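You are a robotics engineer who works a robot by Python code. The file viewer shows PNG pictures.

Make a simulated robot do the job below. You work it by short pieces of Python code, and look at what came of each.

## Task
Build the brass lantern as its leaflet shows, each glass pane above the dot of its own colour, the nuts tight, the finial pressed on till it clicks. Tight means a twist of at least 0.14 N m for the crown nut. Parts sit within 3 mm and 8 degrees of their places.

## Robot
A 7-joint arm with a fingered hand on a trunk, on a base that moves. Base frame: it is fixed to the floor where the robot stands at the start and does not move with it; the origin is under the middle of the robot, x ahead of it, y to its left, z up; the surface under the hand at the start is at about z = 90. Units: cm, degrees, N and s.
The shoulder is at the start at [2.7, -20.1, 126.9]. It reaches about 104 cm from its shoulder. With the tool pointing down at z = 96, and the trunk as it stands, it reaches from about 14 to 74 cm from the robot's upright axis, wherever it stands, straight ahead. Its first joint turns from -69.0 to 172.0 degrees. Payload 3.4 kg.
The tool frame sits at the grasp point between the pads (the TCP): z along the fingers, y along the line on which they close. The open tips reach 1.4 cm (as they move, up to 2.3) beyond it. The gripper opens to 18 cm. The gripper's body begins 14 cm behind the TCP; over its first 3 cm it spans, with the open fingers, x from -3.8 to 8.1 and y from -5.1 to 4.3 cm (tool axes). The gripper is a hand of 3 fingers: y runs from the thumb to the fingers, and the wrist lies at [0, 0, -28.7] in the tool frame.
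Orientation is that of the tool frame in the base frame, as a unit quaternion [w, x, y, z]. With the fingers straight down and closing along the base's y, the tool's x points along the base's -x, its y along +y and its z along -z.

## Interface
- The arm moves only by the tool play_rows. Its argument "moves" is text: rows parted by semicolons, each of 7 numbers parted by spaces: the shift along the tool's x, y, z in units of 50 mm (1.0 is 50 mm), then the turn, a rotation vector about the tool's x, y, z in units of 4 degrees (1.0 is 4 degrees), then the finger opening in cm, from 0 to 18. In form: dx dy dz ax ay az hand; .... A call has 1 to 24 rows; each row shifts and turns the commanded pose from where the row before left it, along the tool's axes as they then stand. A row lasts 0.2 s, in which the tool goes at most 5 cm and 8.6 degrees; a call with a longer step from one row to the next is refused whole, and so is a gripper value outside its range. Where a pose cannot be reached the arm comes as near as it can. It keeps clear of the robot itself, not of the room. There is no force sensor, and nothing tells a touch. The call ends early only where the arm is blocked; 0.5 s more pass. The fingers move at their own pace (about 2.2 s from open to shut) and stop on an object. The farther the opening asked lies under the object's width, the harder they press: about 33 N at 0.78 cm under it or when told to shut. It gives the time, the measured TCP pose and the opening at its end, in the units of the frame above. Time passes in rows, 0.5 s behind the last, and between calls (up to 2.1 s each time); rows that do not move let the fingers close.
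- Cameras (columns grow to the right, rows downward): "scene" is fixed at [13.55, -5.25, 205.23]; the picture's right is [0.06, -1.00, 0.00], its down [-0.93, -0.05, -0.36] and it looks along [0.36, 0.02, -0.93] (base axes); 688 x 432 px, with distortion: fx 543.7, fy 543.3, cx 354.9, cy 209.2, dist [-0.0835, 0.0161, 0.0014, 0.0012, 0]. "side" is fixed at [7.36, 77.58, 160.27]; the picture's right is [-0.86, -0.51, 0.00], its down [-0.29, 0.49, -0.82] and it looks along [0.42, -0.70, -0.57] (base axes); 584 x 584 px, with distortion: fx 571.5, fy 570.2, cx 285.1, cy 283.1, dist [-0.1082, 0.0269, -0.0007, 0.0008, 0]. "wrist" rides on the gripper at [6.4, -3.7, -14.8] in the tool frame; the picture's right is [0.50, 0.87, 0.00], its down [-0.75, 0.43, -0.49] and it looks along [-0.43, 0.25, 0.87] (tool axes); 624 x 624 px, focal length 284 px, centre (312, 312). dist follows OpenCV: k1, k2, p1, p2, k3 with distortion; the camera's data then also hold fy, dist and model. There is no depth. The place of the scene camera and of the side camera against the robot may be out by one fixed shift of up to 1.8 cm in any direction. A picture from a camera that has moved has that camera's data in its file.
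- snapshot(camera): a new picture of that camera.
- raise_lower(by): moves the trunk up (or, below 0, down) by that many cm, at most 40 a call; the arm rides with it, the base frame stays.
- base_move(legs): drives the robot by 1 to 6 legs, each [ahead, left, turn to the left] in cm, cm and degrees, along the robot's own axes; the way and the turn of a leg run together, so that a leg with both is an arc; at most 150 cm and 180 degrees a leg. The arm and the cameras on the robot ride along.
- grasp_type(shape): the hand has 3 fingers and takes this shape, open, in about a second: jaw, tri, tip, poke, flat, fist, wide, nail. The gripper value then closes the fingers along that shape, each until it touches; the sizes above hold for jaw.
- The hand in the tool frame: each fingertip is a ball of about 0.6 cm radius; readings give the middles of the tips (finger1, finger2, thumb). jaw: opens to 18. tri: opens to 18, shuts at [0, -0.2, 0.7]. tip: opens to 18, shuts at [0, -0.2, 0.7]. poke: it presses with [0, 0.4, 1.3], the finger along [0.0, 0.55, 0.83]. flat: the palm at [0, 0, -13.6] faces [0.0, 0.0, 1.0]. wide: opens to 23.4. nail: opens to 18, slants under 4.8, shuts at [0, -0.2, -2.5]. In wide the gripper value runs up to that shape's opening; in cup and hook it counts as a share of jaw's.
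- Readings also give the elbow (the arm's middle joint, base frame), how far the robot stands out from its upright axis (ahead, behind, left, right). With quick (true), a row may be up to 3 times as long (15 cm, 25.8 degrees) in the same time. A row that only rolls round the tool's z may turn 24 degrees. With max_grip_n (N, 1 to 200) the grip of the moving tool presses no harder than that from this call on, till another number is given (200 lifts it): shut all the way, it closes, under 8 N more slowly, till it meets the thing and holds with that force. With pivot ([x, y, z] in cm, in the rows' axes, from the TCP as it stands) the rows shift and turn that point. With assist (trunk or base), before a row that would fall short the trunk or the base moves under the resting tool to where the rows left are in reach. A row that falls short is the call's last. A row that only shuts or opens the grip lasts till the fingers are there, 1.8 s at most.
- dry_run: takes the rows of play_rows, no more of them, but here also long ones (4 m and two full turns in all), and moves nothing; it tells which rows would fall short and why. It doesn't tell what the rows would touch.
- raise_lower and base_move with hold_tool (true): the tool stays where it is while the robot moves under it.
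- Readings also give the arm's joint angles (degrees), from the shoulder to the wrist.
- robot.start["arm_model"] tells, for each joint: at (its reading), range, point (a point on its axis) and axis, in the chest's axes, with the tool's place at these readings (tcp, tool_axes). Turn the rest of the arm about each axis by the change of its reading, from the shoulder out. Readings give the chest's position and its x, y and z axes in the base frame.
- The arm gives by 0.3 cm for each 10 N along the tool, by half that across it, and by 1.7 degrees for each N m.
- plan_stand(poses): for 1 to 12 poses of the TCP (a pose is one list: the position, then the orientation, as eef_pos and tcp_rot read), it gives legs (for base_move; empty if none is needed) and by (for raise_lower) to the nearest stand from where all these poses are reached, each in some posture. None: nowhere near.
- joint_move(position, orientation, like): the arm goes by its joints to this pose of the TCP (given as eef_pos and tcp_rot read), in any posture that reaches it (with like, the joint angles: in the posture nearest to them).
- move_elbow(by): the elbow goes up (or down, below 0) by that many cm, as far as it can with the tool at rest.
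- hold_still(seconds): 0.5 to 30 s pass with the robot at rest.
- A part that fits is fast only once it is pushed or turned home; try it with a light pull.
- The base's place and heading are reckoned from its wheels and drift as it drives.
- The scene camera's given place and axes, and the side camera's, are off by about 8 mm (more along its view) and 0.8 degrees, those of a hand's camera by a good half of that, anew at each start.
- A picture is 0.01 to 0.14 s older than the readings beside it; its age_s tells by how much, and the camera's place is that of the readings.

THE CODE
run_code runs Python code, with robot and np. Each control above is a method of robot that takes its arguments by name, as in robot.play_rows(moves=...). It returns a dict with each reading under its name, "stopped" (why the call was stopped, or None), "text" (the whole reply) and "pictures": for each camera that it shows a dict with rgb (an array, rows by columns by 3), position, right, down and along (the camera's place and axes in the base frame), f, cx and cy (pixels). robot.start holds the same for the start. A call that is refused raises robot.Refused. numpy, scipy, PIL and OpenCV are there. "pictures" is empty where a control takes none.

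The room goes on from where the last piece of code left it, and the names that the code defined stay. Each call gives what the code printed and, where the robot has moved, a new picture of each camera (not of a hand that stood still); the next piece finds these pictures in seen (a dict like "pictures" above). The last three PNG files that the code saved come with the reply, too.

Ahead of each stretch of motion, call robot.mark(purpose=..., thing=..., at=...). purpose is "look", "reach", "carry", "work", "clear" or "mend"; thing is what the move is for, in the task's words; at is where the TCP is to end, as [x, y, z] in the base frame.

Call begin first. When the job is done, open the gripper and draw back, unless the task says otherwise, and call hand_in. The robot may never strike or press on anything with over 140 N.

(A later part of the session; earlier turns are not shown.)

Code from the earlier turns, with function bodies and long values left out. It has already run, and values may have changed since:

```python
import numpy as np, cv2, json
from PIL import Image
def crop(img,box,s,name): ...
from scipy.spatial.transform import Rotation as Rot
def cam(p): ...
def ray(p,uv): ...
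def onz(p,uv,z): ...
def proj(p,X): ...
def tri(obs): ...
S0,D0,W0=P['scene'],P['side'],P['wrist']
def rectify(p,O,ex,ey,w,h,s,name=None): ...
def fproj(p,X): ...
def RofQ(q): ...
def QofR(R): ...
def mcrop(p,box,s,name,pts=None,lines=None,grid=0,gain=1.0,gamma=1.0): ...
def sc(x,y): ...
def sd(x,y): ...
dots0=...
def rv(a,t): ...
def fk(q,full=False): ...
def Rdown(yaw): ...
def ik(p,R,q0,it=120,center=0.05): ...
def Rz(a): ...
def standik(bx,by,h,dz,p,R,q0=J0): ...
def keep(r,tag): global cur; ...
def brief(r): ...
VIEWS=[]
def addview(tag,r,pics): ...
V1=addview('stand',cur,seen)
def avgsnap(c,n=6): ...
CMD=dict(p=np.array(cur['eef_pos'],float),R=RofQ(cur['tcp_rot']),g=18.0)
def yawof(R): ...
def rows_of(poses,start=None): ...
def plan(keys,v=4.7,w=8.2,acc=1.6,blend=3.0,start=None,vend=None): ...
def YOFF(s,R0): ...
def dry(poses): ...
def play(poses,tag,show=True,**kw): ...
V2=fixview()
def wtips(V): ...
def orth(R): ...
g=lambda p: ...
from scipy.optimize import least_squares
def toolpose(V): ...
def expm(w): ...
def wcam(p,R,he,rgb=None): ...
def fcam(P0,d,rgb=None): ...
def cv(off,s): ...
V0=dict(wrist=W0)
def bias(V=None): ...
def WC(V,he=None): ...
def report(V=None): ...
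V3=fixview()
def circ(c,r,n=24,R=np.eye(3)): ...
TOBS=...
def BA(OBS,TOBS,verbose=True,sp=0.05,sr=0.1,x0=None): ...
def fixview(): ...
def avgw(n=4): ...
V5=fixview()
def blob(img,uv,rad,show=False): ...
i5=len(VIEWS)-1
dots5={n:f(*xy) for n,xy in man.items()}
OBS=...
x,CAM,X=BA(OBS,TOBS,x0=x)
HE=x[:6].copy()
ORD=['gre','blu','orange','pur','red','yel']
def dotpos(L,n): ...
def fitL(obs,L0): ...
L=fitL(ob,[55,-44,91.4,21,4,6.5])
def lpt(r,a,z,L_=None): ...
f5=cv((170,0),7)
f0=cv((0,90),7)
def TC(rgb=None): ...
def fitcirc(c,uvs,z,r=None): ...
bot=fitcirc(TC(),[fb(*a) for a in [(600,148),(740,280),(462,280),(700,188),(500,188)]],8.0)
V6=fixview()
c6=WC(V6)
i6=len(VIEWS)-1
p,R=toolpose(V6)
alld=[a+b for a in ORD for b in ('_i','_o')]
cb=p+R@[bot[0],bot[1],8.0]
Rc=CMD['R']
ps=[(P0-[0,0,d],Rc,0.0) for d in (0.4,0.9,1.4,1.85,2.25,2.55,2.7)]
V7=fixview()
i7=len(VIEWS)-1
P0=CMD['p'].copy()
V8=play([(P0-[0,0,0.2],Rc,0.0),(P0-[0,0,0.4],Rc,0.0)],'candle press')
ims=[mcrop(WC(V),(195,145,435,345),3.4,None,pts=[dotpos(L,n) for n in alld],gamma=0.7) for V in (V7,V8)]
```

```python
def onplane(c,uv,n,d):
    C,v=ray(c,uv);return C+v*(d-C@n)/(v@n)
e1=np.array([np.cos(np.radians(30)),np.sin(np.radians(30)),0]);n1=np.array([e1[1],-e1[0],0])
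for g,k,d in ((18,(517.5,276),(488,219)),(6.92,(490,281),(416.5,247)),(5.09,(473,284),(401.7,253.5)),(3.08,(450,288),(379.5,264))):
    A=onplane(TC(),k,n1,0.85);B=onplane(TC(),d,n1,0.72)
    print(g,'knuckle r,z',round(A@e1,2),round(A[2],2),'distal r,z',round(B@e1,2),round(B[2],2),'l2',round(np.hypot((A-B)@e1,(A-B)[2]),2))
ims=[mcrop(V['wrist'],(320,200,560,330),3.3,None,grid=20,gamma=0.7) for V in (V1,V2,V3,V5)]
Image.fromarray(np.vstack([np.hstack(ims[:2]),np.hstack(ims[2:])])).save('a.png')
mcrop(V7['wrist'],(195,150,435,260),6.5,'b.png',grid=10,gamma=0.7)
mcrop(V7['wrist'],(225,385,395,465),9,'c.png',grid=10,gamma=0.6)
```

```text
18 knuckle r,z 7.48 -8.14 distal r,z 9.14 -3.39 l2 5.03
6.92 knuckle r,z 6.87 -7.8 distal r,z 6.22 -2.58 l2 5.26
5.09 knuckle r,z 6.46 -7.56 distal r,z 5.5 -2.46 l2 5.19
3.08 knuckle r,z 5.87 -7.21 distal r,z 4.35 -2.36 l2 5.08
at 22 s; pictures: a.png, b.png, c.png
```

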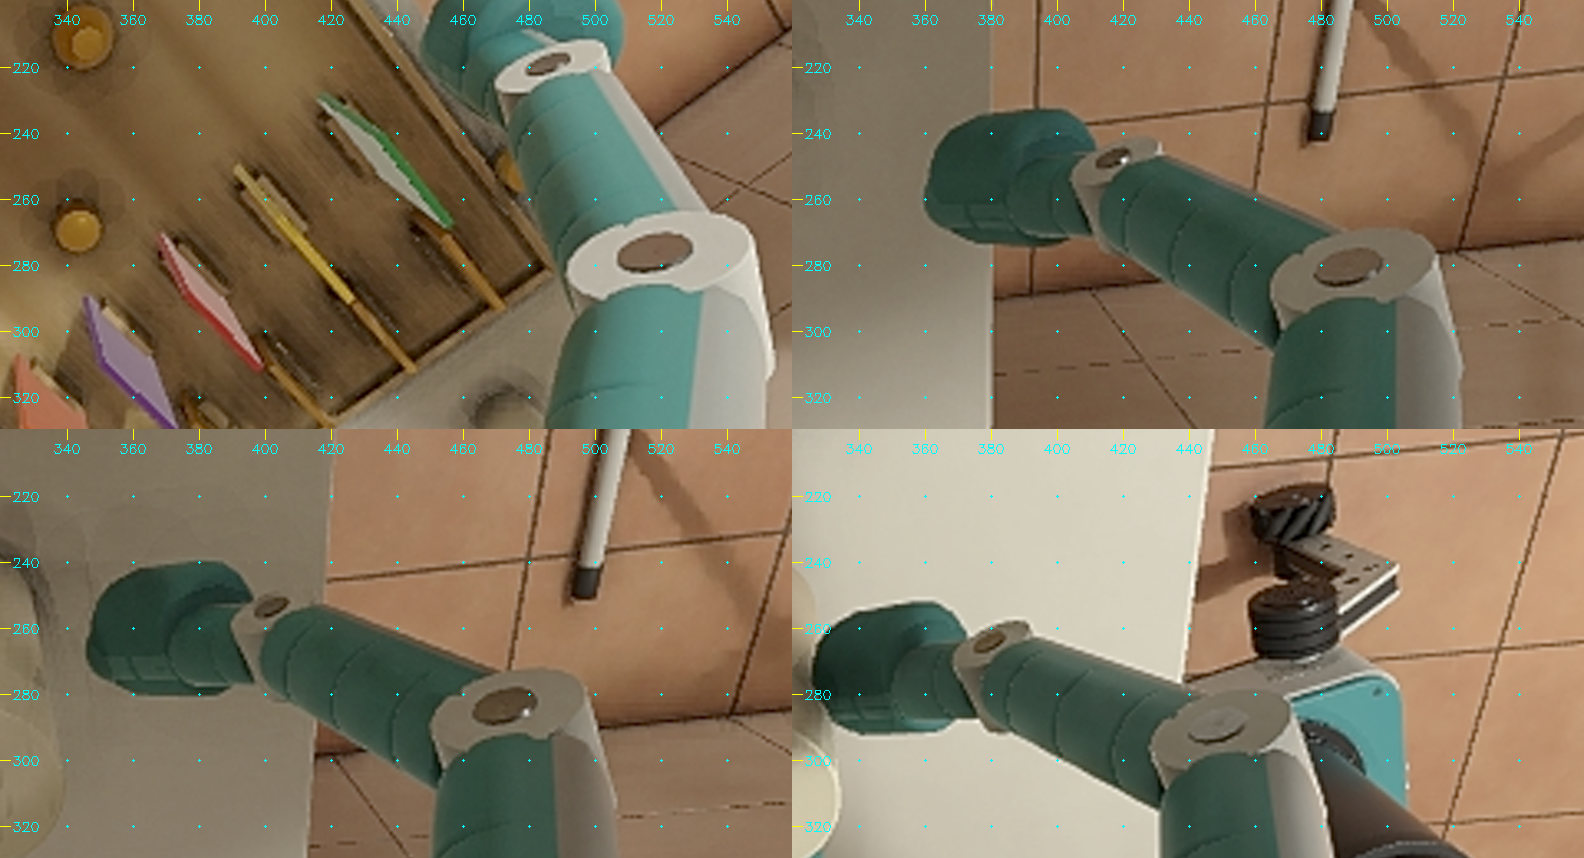

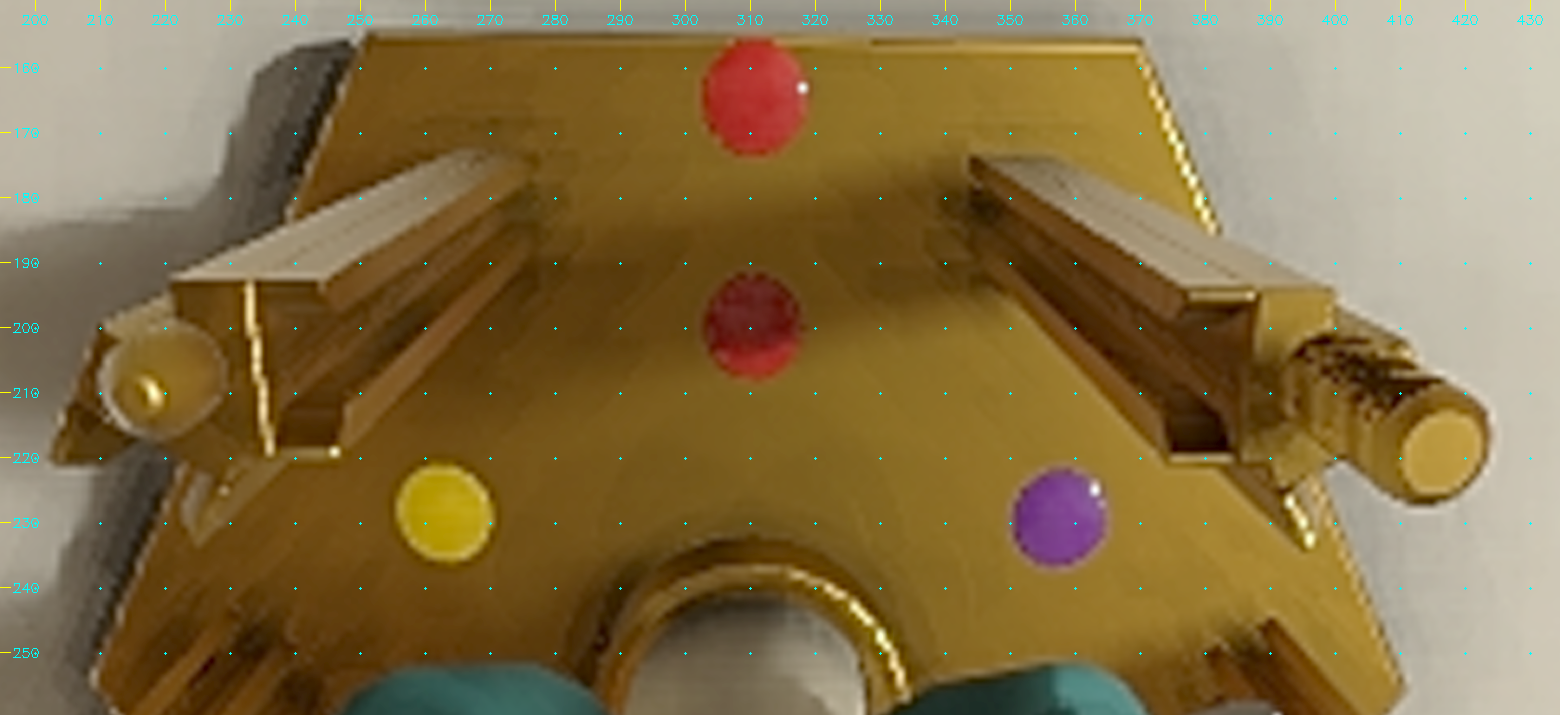

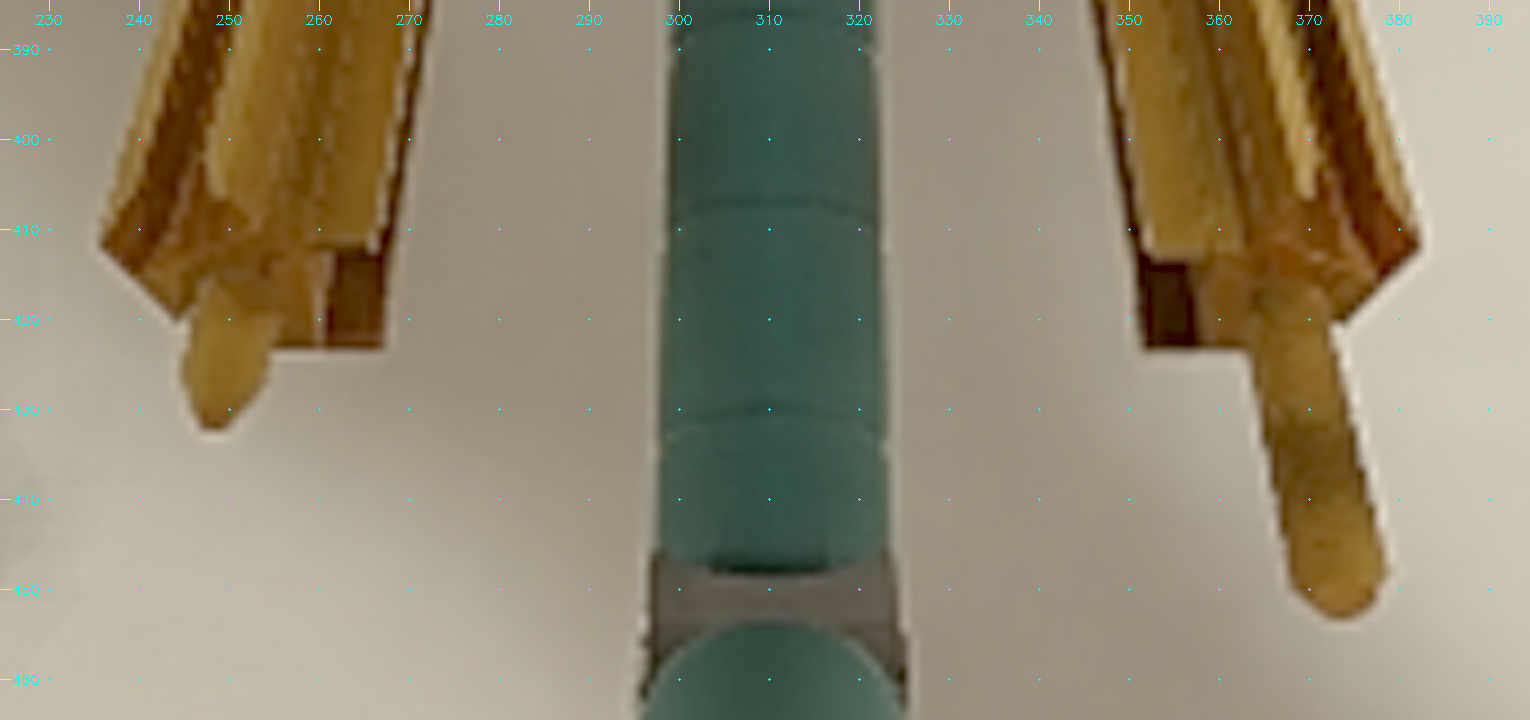

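```python
LN=['cx','cy','zb','phi','ri','ro','no','ni','tf','zp','rp','zs','te']
LP=np.r_[L,6.35,5.45,2.5,103.9,6.81,106.03,2.9]
def slotpt(LP,k,n,t,z):
    a=np.radians(LP[3]+60*k);return np.array([LP[0]+n*np.cos(a)-t*np.sin(a),LP[1]+n*np.sin(a)+t*np.cos(a),z])
def lfeat(LP,f):
    ty,k=f[0],f[1]
    if ty=='di': return slotpt(LP,k,LP[4],0,LP[2])
    if ty=='do': return slotpt(LP,k,LP[5],0,LP[2])
    if ty=='fo': return slotpt(LP,k,LP[6],f[2]*LP[8],LP[9])
    if ty=='fi': return slotpt(LP,k,LP[7],f[2]*LP[8],LP[9])
    if ty=='st': return slotpt(LP,k-0.5,LP[10],0,LP[11])   # stud between slot k-1 and k (k=0,2,4)
def dn(n): return ('d'+n[-1],ORD.index(n[:-2]))
LOBS=[(o[0],dn(o[1]),o[2],o[3]) for o in OBS if o[1] in dots0 and o[0]!=i5]+[(i5,dn(n),uv,0.3) for n,uv in dots5.items()]
LOBS+=[(o[0],('st',0 if o[1]=='stud1' else 4),o[2],1.0) for o in OBS if o[1] in('stud1','stud2')]
OBS=[o for o in OBS if o[1] not in dots0 and o[1] not in ('stud1','stud2')]
f=cv((195,150),6.5);g=cv((225,385),9)
LOBS+=[(i7,('fo',4,1),f(325,282),0.4),(i7,('fi',4,1),f(339,457),0.4),(i7,('fo',4,-1),f(1185,290),0.4),(i7,('fi',4,-1),f(1168,461),0.4),(i7,('st',4),f(1442,447),0.4),
(i7,('fo',1,-1),g(385,349),0.4),(i7,('fo',1,1),g(1143,350),0.4),(i7,('do',4),f(754,97),0.4),(i7,('di',4),f(753,326),0.4),(i7,('di',5),f(445,513),0.3),(i7,('di',3),f(1060,517),0.3)]
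f=cv((215,145),8);g=cv((230,300),9)
LOBS+=[(i6,('fo',4,1),f(313,338),0.4),(i6,('fi',4,1),f(322,515),0.4),(i6,('fo',4,-1),f(1182,345),0.4),(i6,('fi',4,-1),f(1168,525),0.4),(i6,('st',4),f(1421,495),0.4),
(i6,('fo',1,-1),g(370,826),0.4),(i6,('fo',1,1),g(1037,828),0.4),(i6,('do',4),f(756,155),0.4),(i6,('di',4),f(755,410),0.4),(i6,('di',5),f(411,621),0.3),(i6,('di',3),f(1099,625),0.3)]
LOBS+=[(i5,('fo',5,1),f5(133,683),0.5),(i5,('fo',4,-1),f5(918,80),0.5),(i5,('fo',4,1),f5(441,66),0.5),(i5,('fo',5,-1),f5(291,182),0.5),('W0',('fo',5,1),f0(347,944),0.5),('W0',('fo',4,-1),f0(143,180),0.5)]
def BA2(verbose=True,sp=0.07,sr=0.12):
    global HE,LP,X,CAM,XB,TPOSE
    names=sorted({o[1] for o in OBS});vi=sorted({o[0] for o in OBS+LOBS if isinstance(o[0],int)}|{o[1] for o in TOBS})
    TP={i:toolpose(VIEWS[i]) for i in vi};T0=toolpose(V0);nl=len(LP)
    def cams(x):
        he=x[:6];c={'S':fcam(S0,x[6:12]),'D':fcam(D0,x[12:18])};tp={}
        Rb=expm(x[21:24]);c['W0']=wcam(Rb@T0[0]+x[18:21],Rb@T0[1],he,W0['rgb'])
        for k,i in enumerate(vi):
            d=x[24+6*k:30+6*k];tp[i]=(TP[i][0]+d[:3],expm(d[3:])@TP[i][1]);c[i]=wcam(*tp[i],he,VIEWS[i]['wrist']['rgb'])
        return c,tp
    n0=24+6*len(vi);xi=np.zeros(n0);xi[:24]=XB[:24]
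    c,_=cams(xi)
    X0=[X[n] if n in X else tri([(c[o[0]],o[2]) for o in OBS if o[1]==n])[0] for n in names]
    by={k:[o for o in OBS if o[0]==k] for k in c};lb={k:[o for o in LOBS if o[0]==k] for k in c}
    idx={k:[names.index(o[1]) for o in v] for k,v in by.items()}
    uv={k:np.array([o[2] for o in by[k]+lb[k]]) for k in c};sg={k:np.array([o[3] for o in by[k]+lb[k]])[:,None] for k in c}
    pr=np.r_[[0.6]*3,[0.4]*3,[1.5]*3,[0.8]*3,[1.5]*3,[0.8]*3,[1,1,0.1,0.15,0.15,0.8],np.tile([sp]*3+[sr]*3,len(vi))]
    def tres(c,tp): return np.array([(fproj(c[o[0]],tp[o[1]][0]+tp[o[1]][1]@o[2])[0]-o[3]) for o in TOBS])
    tsg=np.array([o[4] for o in TOBS])[:,None];LP0=LP.copy()
    def err(x,c,k):
        XX=x[n0+nl:].reshape(-1,3);P=[XX[j] for j in idx[k]]+[lfeat(x[n0:n0+nl],o[1]) for o in lb[k]]
        return fproj(c[k],np.array(P))-uv[k]
    def res(x):
        c,tp=cams(x)
        return np.concatenate([(err(x,c,k)/sg[k]).ravel() for k in c if len(uv[k])]+[(tres(c,tp)/tsg).ravel(),x[:n0]/pr,(x[n0:n0+nl]-LP0)/5])
    s=least_squares(res,np.r_[xi,LP,np.ravel(X0)],loss='soft_l1',max_nfev=25)
    x=s.x;c,tp=cams(x);X=dict(zip(names,x[n0+nl:].reshape(-1,3)));LP=x[n0:n0+nl].copy();HE=x[:6].copy();CAM=c;XB=x;TPOSE=tp
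    sd_=np.sqrt(np.diag(np.linalg.inv(s.jac.T@s.jac)))
    if verbose:
        print('he',x[:6],'+-',sd_[:6]);print(dict(zip(LN,LP.round(3).tolist())))
        for k,i in enumerate(vi): print(i,VIEWS[i]['tag'],x[24+6*k:30+6*k],'eef-fit',(VIEWS[i]['p']-tp[i][0]).round(2), 'cmd-fit',(VIEWS[i]['cmd']['p']-tp[i][0]).round(2) if 'cmd' in VIEWS[i] else '')
        for k in c:
            if len(uv[k]):
                e=np.linalg.norm(err(x,c,k),axis=1);print(k,'rms',np.sqrt((e**2).mean()).round(2),[(o[1],round(float(v),1)) for o,v in zip(by[k]+lb[k],e) if v>1.2])
XB=x
import time;t=time.time();BA2();print(time.time()-t)
c7=CAM[i7];f=cv((195,150),6.5)
def toslot(P,k,LP_=None):
    LP_=LP if LP_ is None else LP_
    a=np.radians(LP_[3]+60*k);d=np.atleast_2d(P)[:,:2]-LP_[:2];return np.c_[d@[np.cos(a),np.sin(a)],d@[-np.sin(a),np.cos(a)],np.atleast_2d(P)[:,2]]
for n,xy,z in (('end L o',(256,283),0),('end L i',(275,455),0),('end R o',(1255,290),0),('end R i',(1228,461),0),('mouth R o',(1187,303),0),('mouth R i',(1170,452),0),('throat R i',(1165,412),-0.5),('floor R o',(970,160),-12.1),('floor L o',(520,160),-12.1)):
    print(n,toslot(onz(c7,f(*xy),LP[9]+z),4))
for k in (2,1):
    V=VIEWS[k];p,R=TPOSE[k];cD=CAM['D'];e2=R@np.array([np.cos(np.radians(150)),0.5,0]);n2=np.cross(e2,R[:,2]);n2*=np.sign(n2@(cD['position']-p))
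    for uv,hw in (((81.6,482.5),0.85),((97.8,501.3),0.72)) if k==2 else (((55.5,428.8),0.85),((72.5,456.2),0.72)):
        A=onplane(cD,uv,n2,p@n2+hw)-p;print(V['gap'],round(A@e2,2),round(A@R[:,2],2))
```

```text
he [ 0.151 -0.112 -1.16   0.264  0.475 -0.303] +- [0.062 0.053 0.115 0.076 0.092 0.084]
{'cx': 54.454, 'cy': -43.879, 'zb': 91.894, 'phi': 19.964, 'ri': 4.486, 'ro': 6.924, 'no': 6.371, 'ni': 5.397, 'tf': 2.51, 'zp': 104.002, 'rp': 6.811, 'zs': 106.097, 'te': 2.9}
0 stand [ 0.007  0.034  0.043  0.133 -0.063  0.032] eef-fit [ 0.19  0.   -0.04] cmd-fit 
1 pre candle [ 0.007  0.008 -0.017 -0.035  0.024 -0.025] eef-fit [ 0.18 -0.    0.03] cmd-fit [ 0.27 -0.26 -0.12]
2 at candle [-0.012 -0.021  0.018 -0.007 -0.002 -0.017] eef-fit [ 0.22 -0.05 -0.03] cmd-fit [ 0.36 -0.18 -0.3 ]
4 candle near [ 0.06  -0.069 -0.004 -0.038 -0.005  0.007] eef-fit [ 0.17 -0.11 -0.08] cmd-fit [ 0.39 -0.25 -0.33]
5 candle over cup [-0.027  0.008 -0.012  0.003  0.003  0.05 ] eef-fit [-0.04 -0.07 -0.13] cmd-fit [ 0.43 -0.27 -0.3 ]
6 candle in [-0.024  0.031 -0.022 -0.008  0.012 -0.005] eef-fit [ 0.01 -0.04 -0.17] cmd-fit [ 0.38 -0.29 -0.37]
S rms 0.59 [('P1R', 1.3), ('P2R', 1.3)]
D rms 0.4 []
W0 rms 0.43 []
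0 rms 0.45 [('F5R', 1.3)]
1 rms 0.28 []
2 rms 0.18 []
4 rms 0.41 []
5 rms 0.25 []
6 rms 0.21 []
1.8168318271636963
end L o [[  6.368   2.892 104.002]]
end L i [[  5.401   2.9   104.002]]
end R o [[  6.369  -2.907 104.002]]
end R i [[  5.402  -2.877 104.002]]
mouth R o [[  6.296  -2.52  104.002]]
mouth R i [[  5.453  -2.518 104.002]]
throat R i [[  5.596  -2.569 103.502]]
floor R o [[ 6.304 -2.488 91.902]]
floor L o [[ 6.268  2.703 91.902]]
5.09 6.78 -7.43
5.09 5.68 -2.35
6.92 7.12 -7.76
6.92 6.41 -2.6
at 22 s; pictures: none, as the robot has not moved
```

```python
for i in TPOSE:
    if 'cmd' in VIEWS[i]: print(i,np.degrees(Rot.from_matrix(VIEWS[i]['cmd']['R']@TPOSE[i][1].T).as_rotvec()).round(2))
for s in 'FP':
    for i in range(1,7):
        a,b=X['%s%dL'%(s,i)],X['%s%dR'%(s,i)];d=a-b;print(s,i,((a+b)/2).round(2),round(np.linalg.norm(d),2),round(np.degrees(np.arctan2(d[1],d[0]))+90,2))
BP=np.array([0.39,-0.26,-0.31])
def goal(p,yaw): return np.array(p,float)+BP
robot.mark(purpose='clear',thing='candle',at=[54.4,-43.9,110])
P0=CMD['p'].copy();Rc=CMD['R']
rel=[(P0+[0,0,0.3],Rc,3.6),(P0+[0,0,0.4],Rc,4.6),(P0+[0,0,0.5],Rc,4.8)]
st_=dict(CMD,p=rel[-1][0],g=4.8)
F1=(X['F1L']+X['F1R'])/2
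yawF=176.7
pre=F1+Rdown(yawF)@[0,0.6,0]+[0,0,7.5]
ps=plan([(np.r_[P0[:2],111],Rc,4.8),(goal([57,-25,111],0),150.,4.5),(goal([67.5,22,107],0),yawF,3.6),(goal(pre+[0,0,3],0),yawF,3.6),(goal(pre,0),yawF,3.6)],blend=3.5,start=st_)
for p in ps: print(p[0].round(1),round(yawof(p[1]),1))
dry(rel+ps)
```

```text
1 [ 0.21 -0.25  0.04]
2 [0.06 0.07 0.07]
4 [ 0.33  0.09 -0.01]
5 [-0.15 -0.01 -0.17]
6 [-0.13 -0.   -0.16]
F 1 [69.01 34.64 94.47] 5.59 176.41
F 2 [63.85 34.92 94.44] 5.69 176.04
F 3 [58.66 35.22 94.47] 5.74 176.19
F 4 [53.43 35.54 94.46] 5.72 176.33
F 5 [48.22 35.85 94.46] 5.74 176.56
F 6 [43.01 36.13 94.48] 5.73 176.27
P 1 [68.53 26.12 98.52] 5.77 176.59
P 2 [63.33 26.45 98.49] 5.77 176.88
P 3 [58.1  26.73 98.51] 5.72 176.22
P 4 [52.92 27.04 98.53] 5.68 176.48
P 5 [47.71 27.36 98.57] 5.66 176.38
P 6 [42.52 27.61 98.63] 5.62 176.32
[ 54.8 -44.2 100.6] 139.9
[ 54.8 -44.2 103.3] 139.9
[ 54.8 -44.2 107.5] 139.9
[ 55.  -42.2 110.9] 141.0
[ 55.7 -37.7 110.9] 143.4
[ 56.3 -33.2 110.8] 145.8
[ 56.9 -28.7 110.7] 148.2
[ 57.6 -24.2 110.6] 150.6
[ 58.6 -19.7 110.2] 153.1
[ 59.6 -15.3 109.8] 155.7
[ 60.6 -10.9 109.5] 158.2
[ 61.6  -6.4 109.1] 160.7
[ 62.6  -2.  108.7] 163.2
[ 63.6   2.4 108.3] 165.7
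[ 64.6   6.9 108. ] 168.2
[ 65.6  11.3 107.6] 170.8
[ 66.5  15.7 107.2] 173.3
[ 67.5  20.2 106.8] 175.7
[ 68.1  24.6 106.2] 176.7
[ 68.4  29.1 105.5] 176.7
[ 68.7  33.1 104.7] 176.7
[ 68.8  34.4 102.7] 176.7
[ 68.8  34.4 101.7] 176.7
26 rows; dry: every row is in reach
fingertips at the last pose, as now bent (base frame): [[67.6, 33.3, 101.3], [67.7, 36.2, 101.3], [70.5, 34.5, 101.3]]
at 22 s; pictures: scene, wrist, side
```

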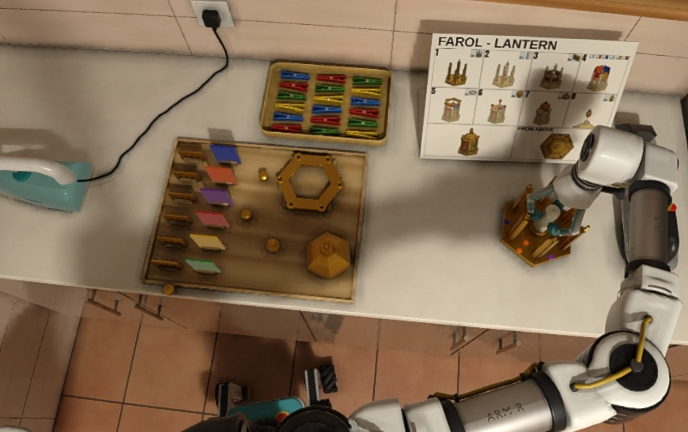

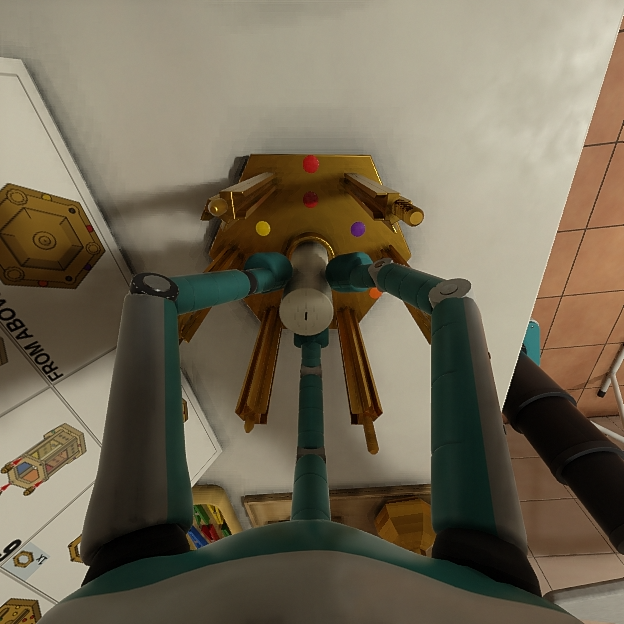

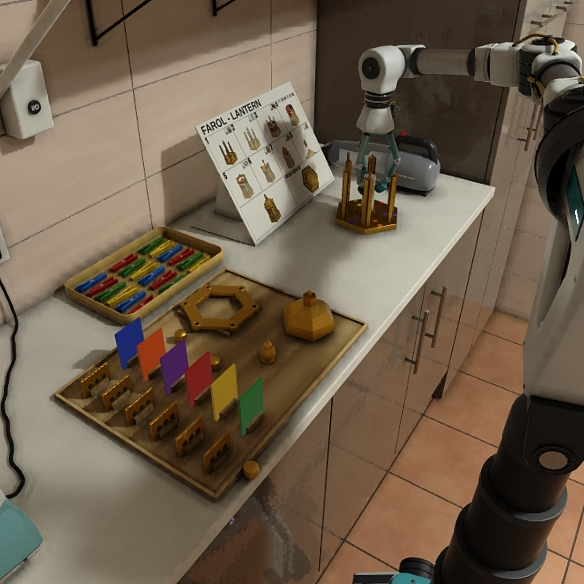

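```python
def mark(purpose,thing,at): robot.mark(purpose=purpose,thing=thing,at=[round(float(a),1) for a in at])
mark('clear','candle',[54.4,-43.9,111])
ps=rel+plan([(np.r_[P0[:2],110.7],Rc,4.8)],start=st_)
V9=play(ps,'candle clear');report()
mark('reach','brass panel',F1)
ps=plan([(goal([57,-25,112],0),150.,4.5),(goal([67.5,22,107],0),yawF,3.6),(goal(pre+[0,0,3],0),yawF,3.6),(goal(pre,0),yawF,3.6)],blend=3.5)
V10=play(ps,'pre F1');report()
```

```text
candle clear t 24.8 pos [54.52, -43.9, 111.05] err [-0.237  0.311  0.35 ] rot err [0.02 0.06 0.16] gap 4.75 j [84.2, 90.7, -74.7, 64.7, -93.9, 98.3, 25.3] chest [3.15, 17.96, 134.84]
 cam-derived [ 54.44 -43.74 111.21] cmd-meas [ 0.31 -0.47 -0.51] rot [-0.19  0.02 -0.2 ] yaw 140.1 eef-cam [ 0.08 -0.16 -0.16] tips [[2.64, 1.49, 0.68], [-2.51, 1.44, 0.74], [0.08, -2.99, 0.72]]
pre F1 t 30.1 pos [68.62, 34.68, 101.89] err [-0.178  0.265  0.23 ] rot err [ 0.   -0.   -0.26] gap 3.66 j [83.9, 6.4, -81.1, 43.0, -100.6, 90.8, 51.2] chest [3.3, 18.68, 134.63]
 cam-derived [ 68.47  34.75 101.92] cmd-meas [ 0.33 -0.34 -0.26] rot [ 0.06 -0.    0.27] yaw 176.43 eef-cam [ 0.15 -0.07 -0.03] tips [[2.14, 1.3, 0.71], [-2.1, 1.14, 0.69], [-0.02, -2.54, 0.66]]
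at 30 s; pictures: scene, wrist, side
```

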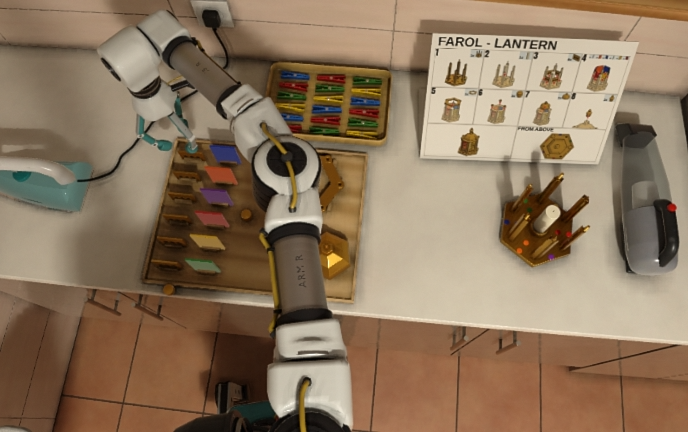

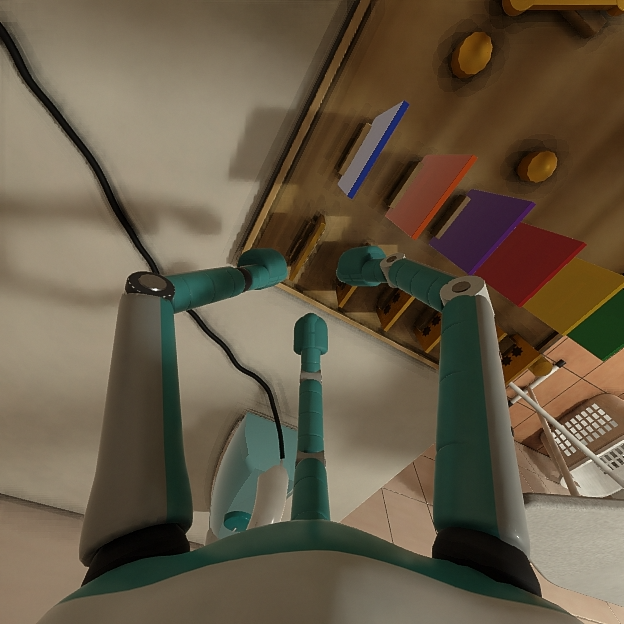

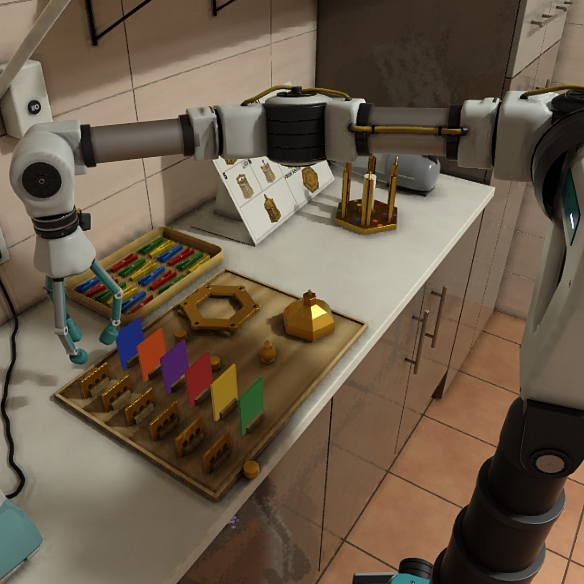

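```python
V10=fixview();i10=len(VIEWS)-1;c10=WC(V10)
def plate(topc,R,w,h,t):
    # R columns: lateral, normal, down
    V=np.array([[sx*w/2,sy*t/2,z] for z in (0,h) for sx,sy in ((-1,-1),(1,-1),(1,1),(-1,1))])@R.T+topc
    return [V[[0,1,2,3,0]],V[[4,5,6,7,4]]]+[V[[i,i+4]] for i in range(4)]
ls=[]
for s,h in (('F',4.0),('P',8.1)):
    for i in (1,2,3): ls+=plate((X['%s%dL'%(s,i)]+X['%s%dR'%(s,i)])/2,Rdown(176.4),5.72,h,0.38)[:1]
mcrop(c10,(255,85,500,315),6,'a.png',pts=[v for k,v in X.items() if k[0] in 'FP'],grid=10,gamma=0.65)
mcrop(c10,(430,130,624,370),6,'b.png',pts=[v for k,v in X.items() if k[0] in 'FP'],grid=10,gamma=0.65)
mcrop(WC(V9),(215,130,410,330),6,'c.png',pts=[lfeat(LP,(t,k)) for t in('di','do') for k in range(6)],lines=[circ([LP[0],LP[1],101.8],1.5)],grid=10,gamma=0.8)
```

```text
at 30 s; pictures: a.png, b.png, c.png
```

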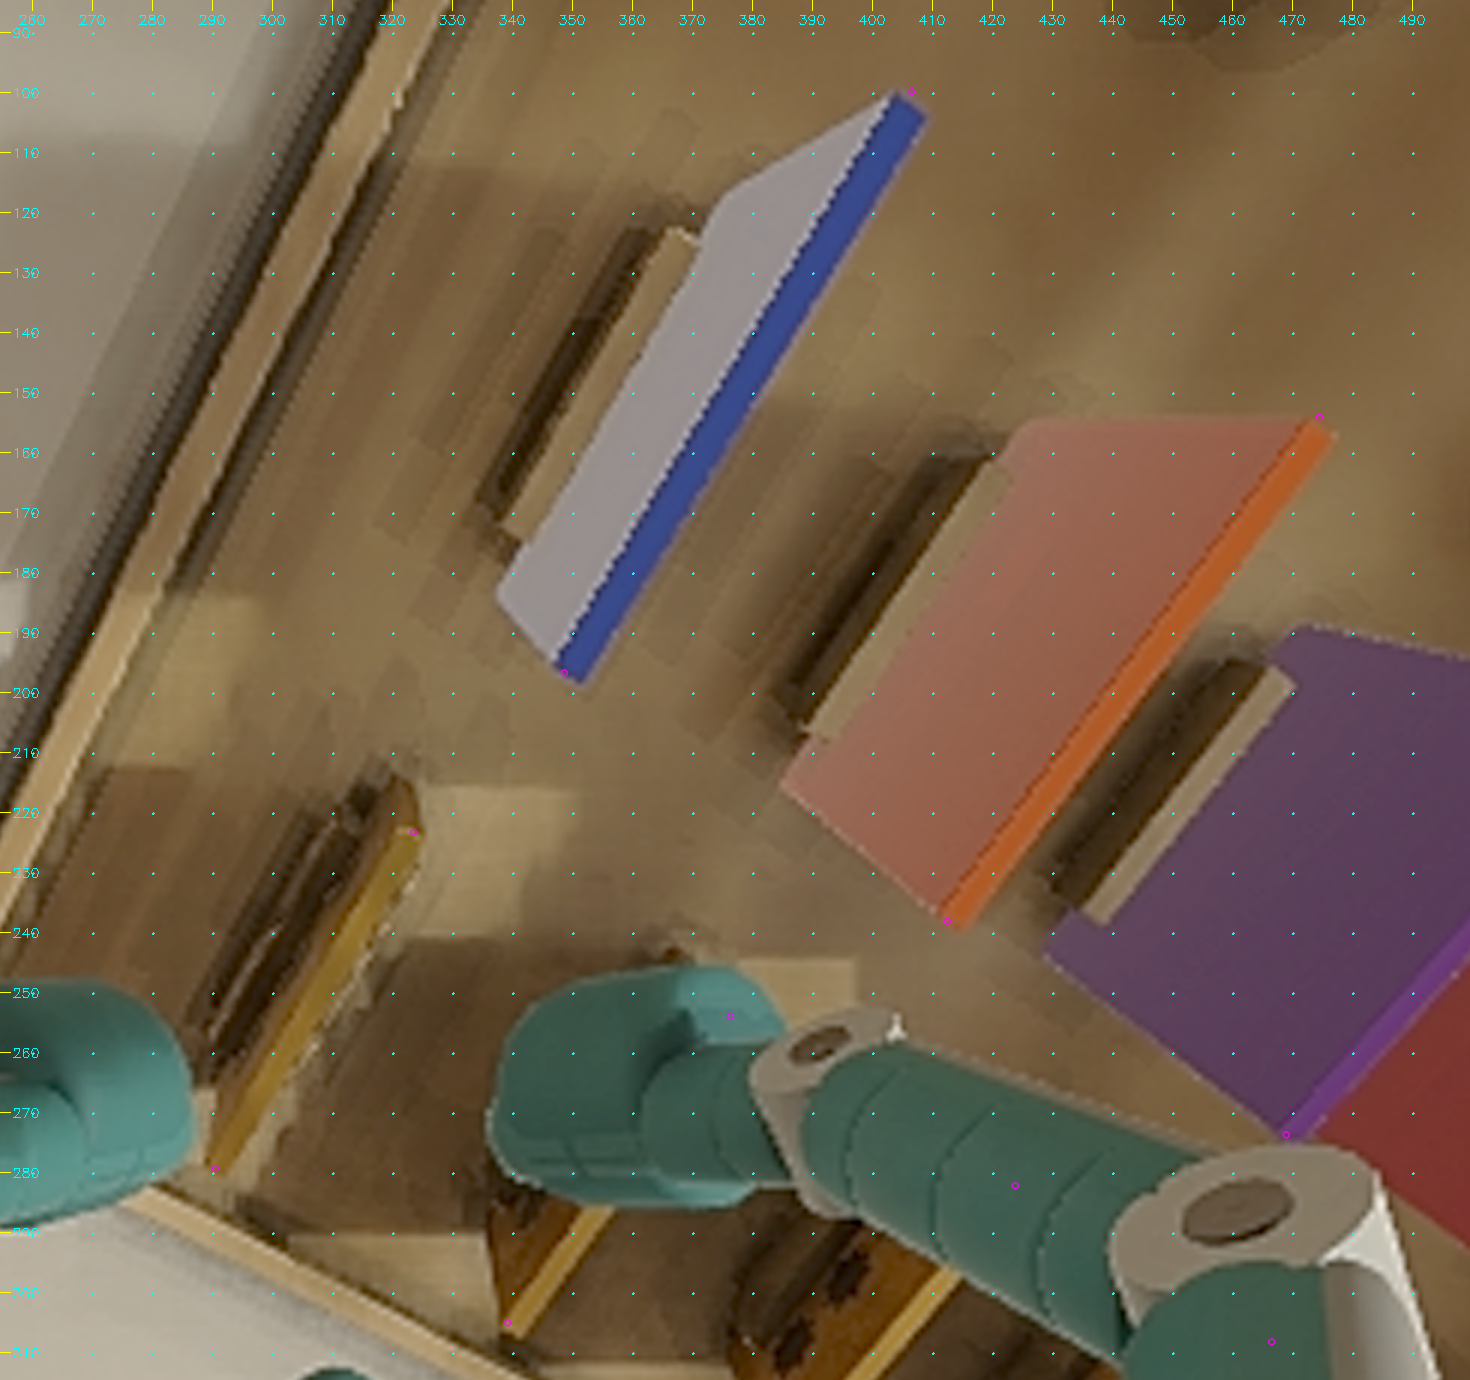

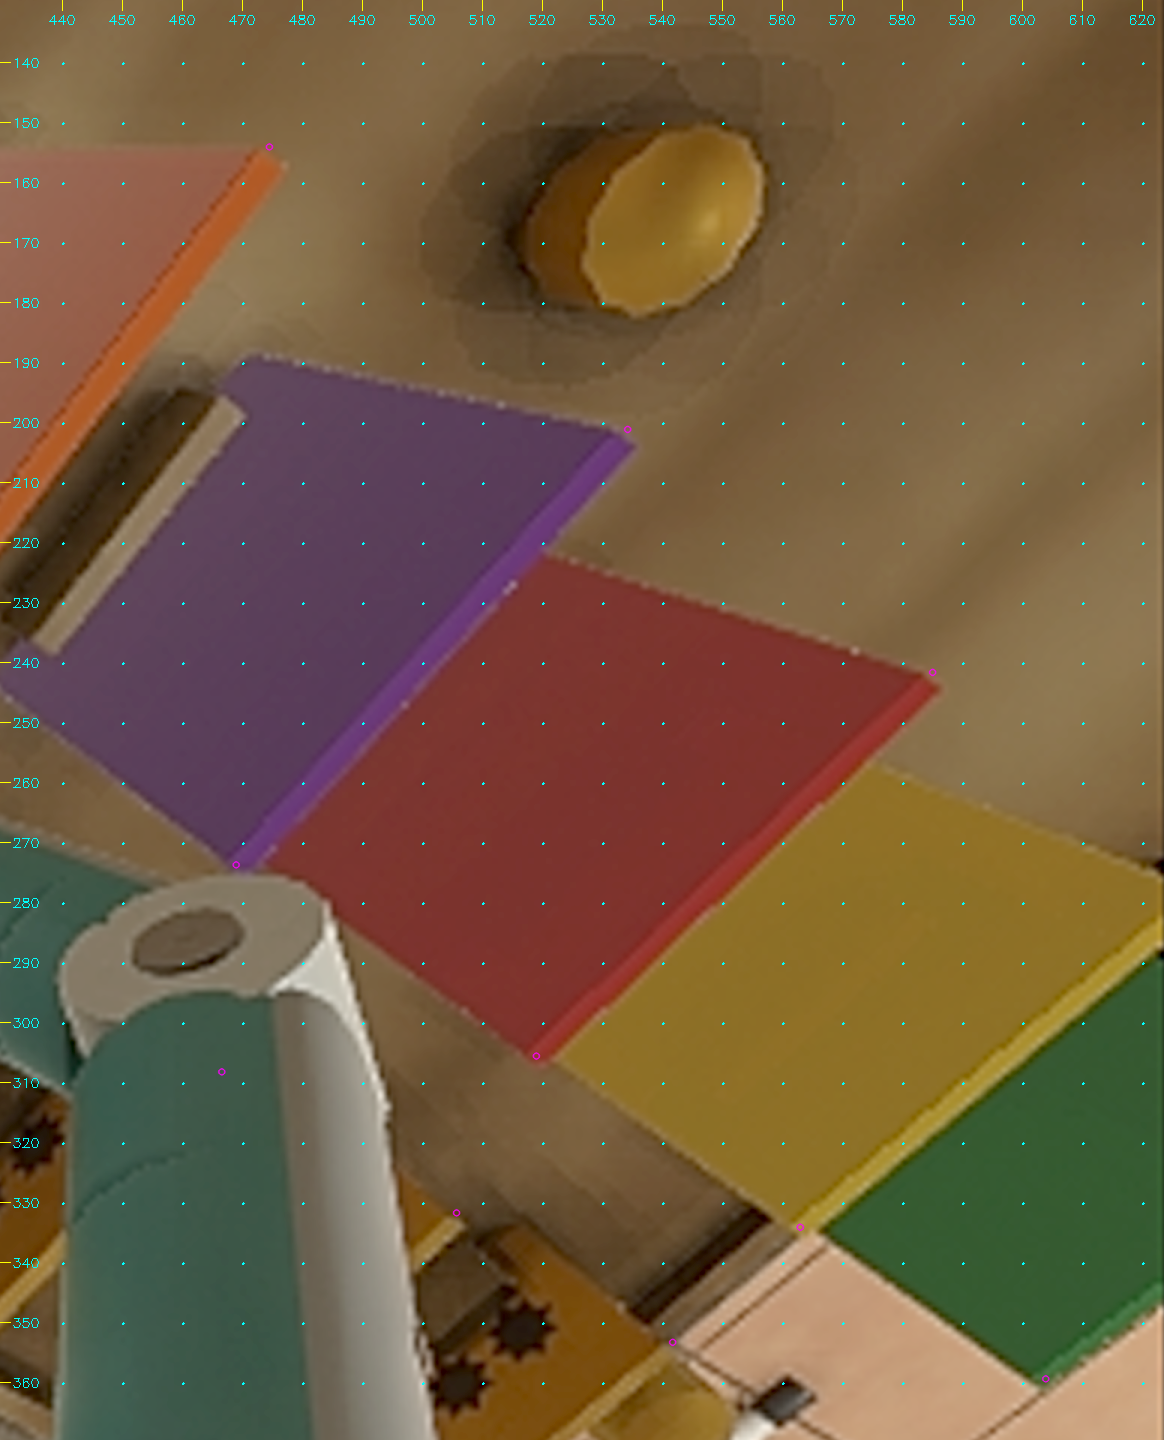

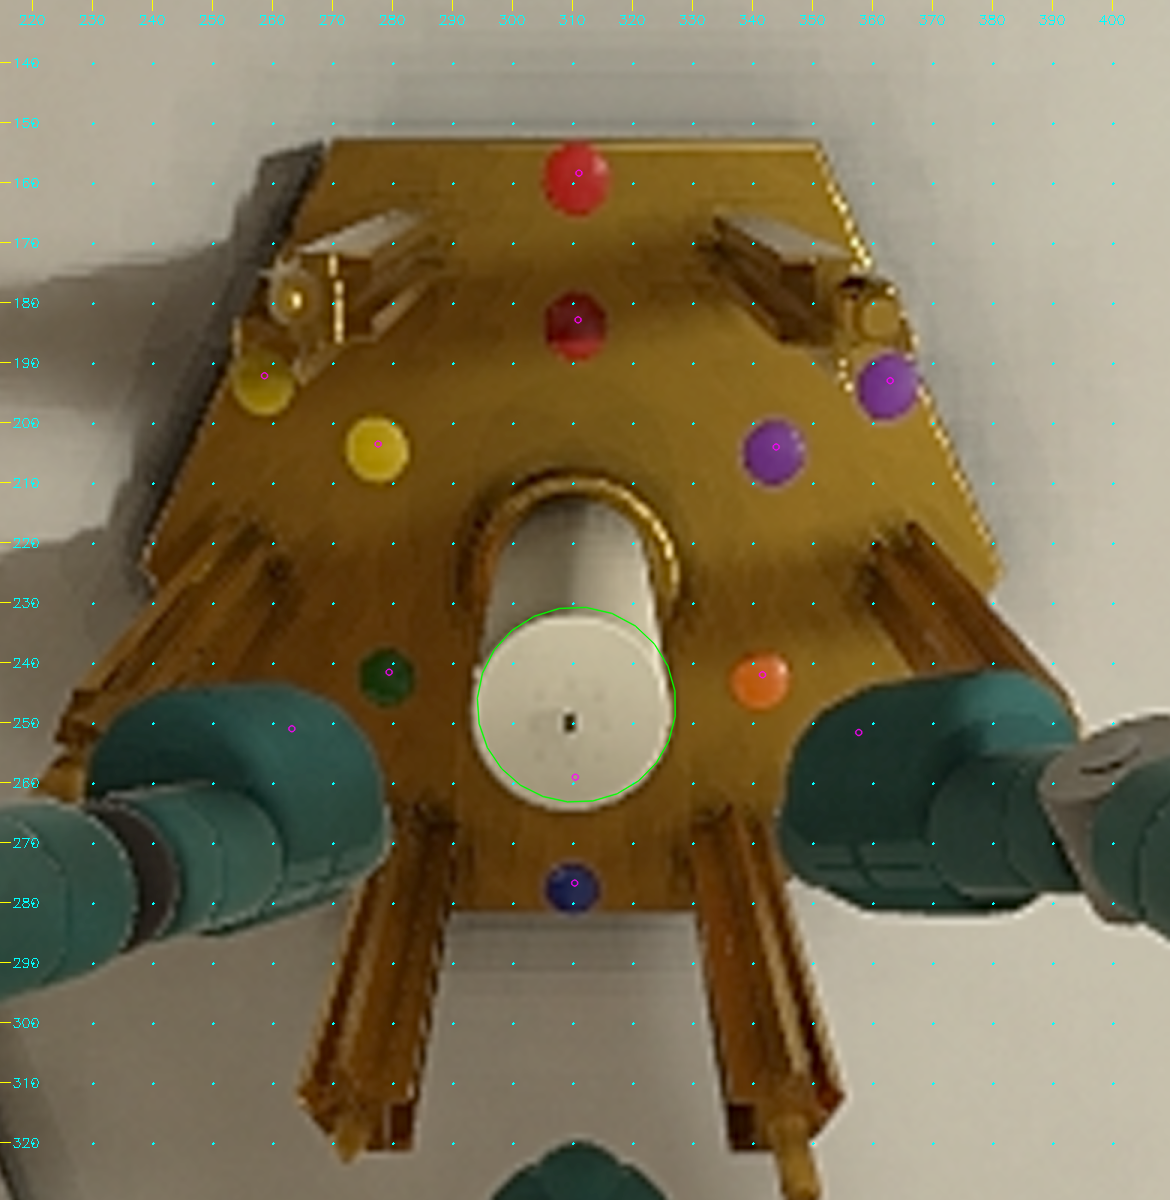

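```python
f=cv((255,85),6);g=cv((430,130),6)
OBS+=[(i10,n,f(*xy),0.4) for n,xy in dict(P1R=(912,104),P1L=(566.5,674),P2R=(1320,425),P2L=(948.5,922),F1R=(408,831),F1L=(213,1172),F2L=(512,1333)).items()]
OBS+=[(i10,n,g(*xy),0.5) for n,xy in dict(P3R=(624,437),P3L=(240,868),P4R=(931,680),P4L=(538,1059),P5L=(801,1232),P6L=(1044,1383),F5R=(457,1219),F6R=(672,1347)).items()]
i9=i10-1;h=cv((215,130),6)
LOBS+=[(i9,ft,h(*xy),0.35) for ft,xy in {('do',4):(576,179),('di',4):(576,326),('di',5):(377,450),('di',3):(773,452),('do',3):(887,386),('di',0):(386,677),('di',2):(760,680),('do',1):(573,888),('st',4):(878,319)}.items()]
BA2();c10=CAM[i10]
for s in 'FP':
    for i in range(1,7):
        a,b=X['%s%dL'%(s,i)],X['%s%dR'%(s,i)];d=a-b;print(s,i,((a+b)/2).round(2),round(np.linalg.norm(d),2),round(np.degrees(np.arctan2(d[1],d[0]))+90,2))
zt=(X['P1L'][2]+X['P1R'][2])/2
A=[onz(c10,f(*a),zt) for a in ((896,91),(928,117),(582,686),(551,662))];print('t',np.linalg.norm(A[0]-A[1]),np.linalg.norm(A[2]-A[3]),'w',np.linalg.norm(A[1]-A[2]),np.linalg.norm(A[0]-A[3]))
nF=Rdown(176.4)[:,1]
for P,b_ in ((X['P2R'],(1025,420)),(X['P2L'],(780,786))): print('bottom',onplane(c10,f(*b_),nF,P@nF-0.16))
print('fret bottom',onplane(CAM[2],cv((0,0),3.4)(401,489),nF,X['F3L']@nF+0.16))
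print('rack top',onplane(CAM[2],cv((0,0),3.4)(328,432),nF,X['F3L']@nF+0.22))
```

```text
he [ 0.145 -0.107 -1.153  0.266  0.491 -0.329] +- [0.059 0.051 0.112 0.068 0.087 0.077]
{'cx': 54.464, 'cy': -43.845, 'zb': 91.884, 'phi': 19.987, 'ri': 4.486, 'ro': 6.926, 'no': 6.366, 'ni': 5.391, 'tf': 2.509, 'zp': 104.002, 'rp': 6.803, 'zs': 106.103, 'te': 2.9}
0 stand [ 0.008  0.041  0.048  0.157 -0.067  0.026] eef-fit [ 0.19 -0.01 -0.05] cmd-fit 
1 pre candle [ 0.     0.013 -0.013 -0.03   0.022 -0.021] eef-fit [ 0.18 -0.01  0.03] cmd-fit [ 0.27 -0.27 -0.12]
2 at candle [-0.018 -0.017  0.024 -0.01  -0.004 -0.018] eef-fit [ 0.23 -0.06 -0.04] cmd-fit [ 0.36 -0.19 -0.3 ]
4 candle near [ 0.074 -0.043 -0.002 -0.019 -0.01  -0.   ] eef-fit [ 0.16 -0.13 -0.08] cmd-fit [ 0.38 -0.27 -0.33]
5 candle over cup [-0.01   0.041 -0.011 -0.013  0.004  0.048] eef-fit [-0.06 -0.1  -0.13] cmd-fit [ 0.41 -0.3  -0.3 ]
6 candle in [-0.007  0.063 -0.02  -0.026  0.013 -0.007] eef-fit [-0.01 -0.07 -0.17] cmd-fit [ 0.36 -0.32 -0.37]
8 candle clear [-0.039 -0.084 -0.004  0.029 -0.002 -0.007] eef-fit [ 0.12 -0.08 -0.16] cmd-fit [ 0.35 -0.39 -0.51]
9 pre F1 [ 0.008 -0.018 -0.017 -0.024 -0.01   0.023] eef-fit [ 0.14 -0.05 -0.02] cmd-fit [ 0.32 -0.32 -0.25]
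S rms 0.58 [('P2R', 1.3)]
D rms 0.42 []
W0 rms 0.44 []
0 rms 0.48 []
1 rms 0.27 []
2 rms 0.18 []
4 rms 0.41 []
5 rms 0.25 []
6 rms 0.21 []
8 rms 0.14 []
9 rms 0.07 []
F 1 [69.03 34.66 94.44] 5.61 177.07
F 2 [63.8  34.95 94.51] 5.7 176.85
F 3 [58.64 35.24 94.49] 5.73 176.23
F 4 [53.42 35.55 94.48] 5.72 176.37
F 5 [48.21 35.87 94.5 ] 5.73 176.53
F 6 [43.01 36.14 94.5 ] 5.72 176.29
P 1 [68.5  26.15 98.55] 5.69 176.34
P 2 [63.31 26.46 98.51] 5.71 176.64
P 3 [58.08 26.75 98.53] 5.66 176.4
P 4 [52.91 27.05 98.55] 5.63 176.41
P 5 [47.7  27.37 98.59] 5.66 176.43
P 6 [42.51 27.63 98.64] 5.63 176.31
t 0.3792188820958356 0.4171497123781109 w 5.6899941178460285 5.661608385789695
bottom [63.306 23.624 90.542]
bottom [63.64  29.302 90.666]
fret bottom [58.667 38.095 90.703]
rack top [58.554 37.253 92.425]
at 30 s; pictures: none, as the robot has not moved
```

```python
BT=np.array([0.33,-0.30,-0.27])   # commanded minus true, at the tray
F1=np.array([69.02,34.65,94.48]);yawF=176.45
Rg=Rdown(yawF+0.22)
g=F1+Rdown(yawF)@[0,0.65,0]+[0,0,0.05]
ps=plan([(g+BT+[0,0,3],Rg,3.6),(g+BT,Rg,3.4,2.0)],blend=1.5)
ps+=[(g+BT,Rg,0.0),(g+BT,Rg,0.0)]
V11=play(ps,'grip F1',max_grip_n=20);report()
```

```text
grip F1 t 33.5 pos [68.5, 34.7, 94.5] err [-0.201  0.31   0.24 ] rot err [-0.08  0.08 -0.23] gap 0.47 j [78.6, 5.2, -82.8, 39.8, -102.3, 84.9, 49.6] chest [3.32, 18.69, 134.63]
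 cam-derived [68.5  34.67 94.37] cmd-meas [ 0.21 -0.28 -0.11] rot [-0.07  0.02  0.24] yaw 176.43 eef-cam [0.   0.03 0.13] tips [[0.39, 0.16, 0.6], [-0.27, 0.08, 0.65], [-0.01, -0.96, 0.62]]
at 34 s; pictures: scene, wrist, side
```

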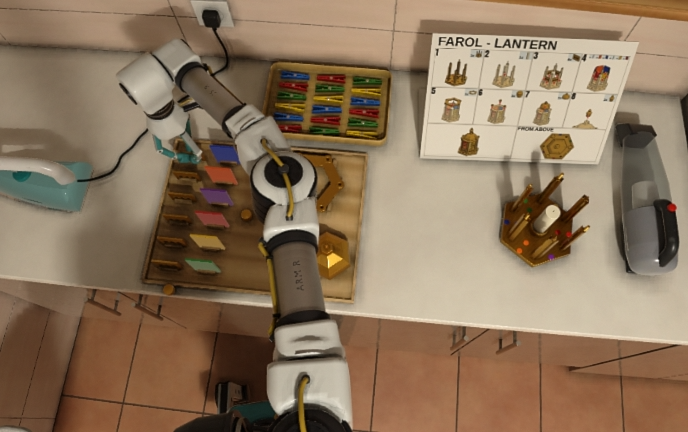

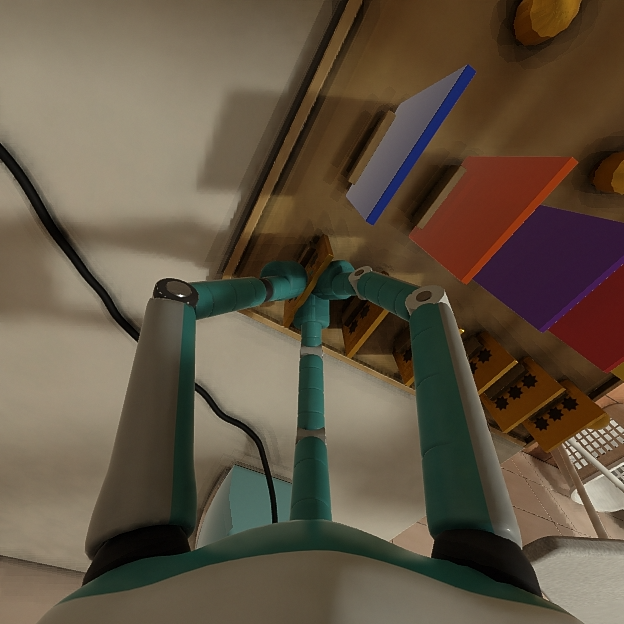

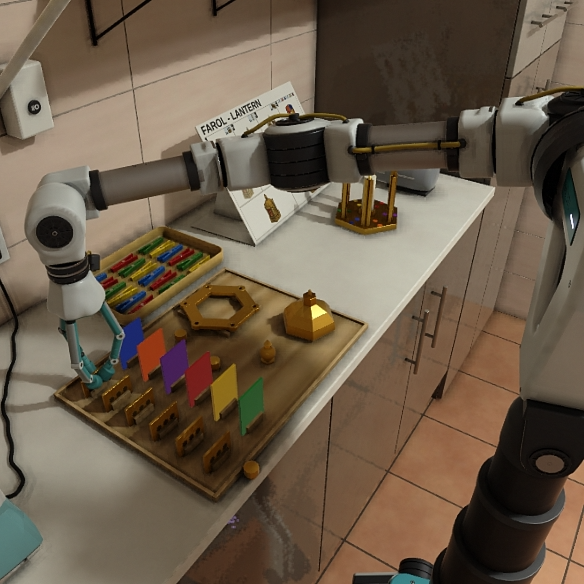

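```python
V11=fixview()
ls=plate(np.array([0,-0.42,-0.1]),np.eye(3),5.7,3.9,0.4)
a=mcrop(TC(V11['wrist']['rgb']),(255,220,375,345),7,None,gamma=0.6,grid=10)
b=mcrop(TC(V11['wrist']['rgb']),(255,220,375,345),7,None,pts=V11['tips'],lines=ls,gamma=0.6)
Image.fromarray(np.hstack([a,b])).save('a.png')
mcrop(V11['side'],(55,310,145,410),10,'b.png',gamma=0.7)
```

```text
at 34 s; pictures: a.png, b.png
```

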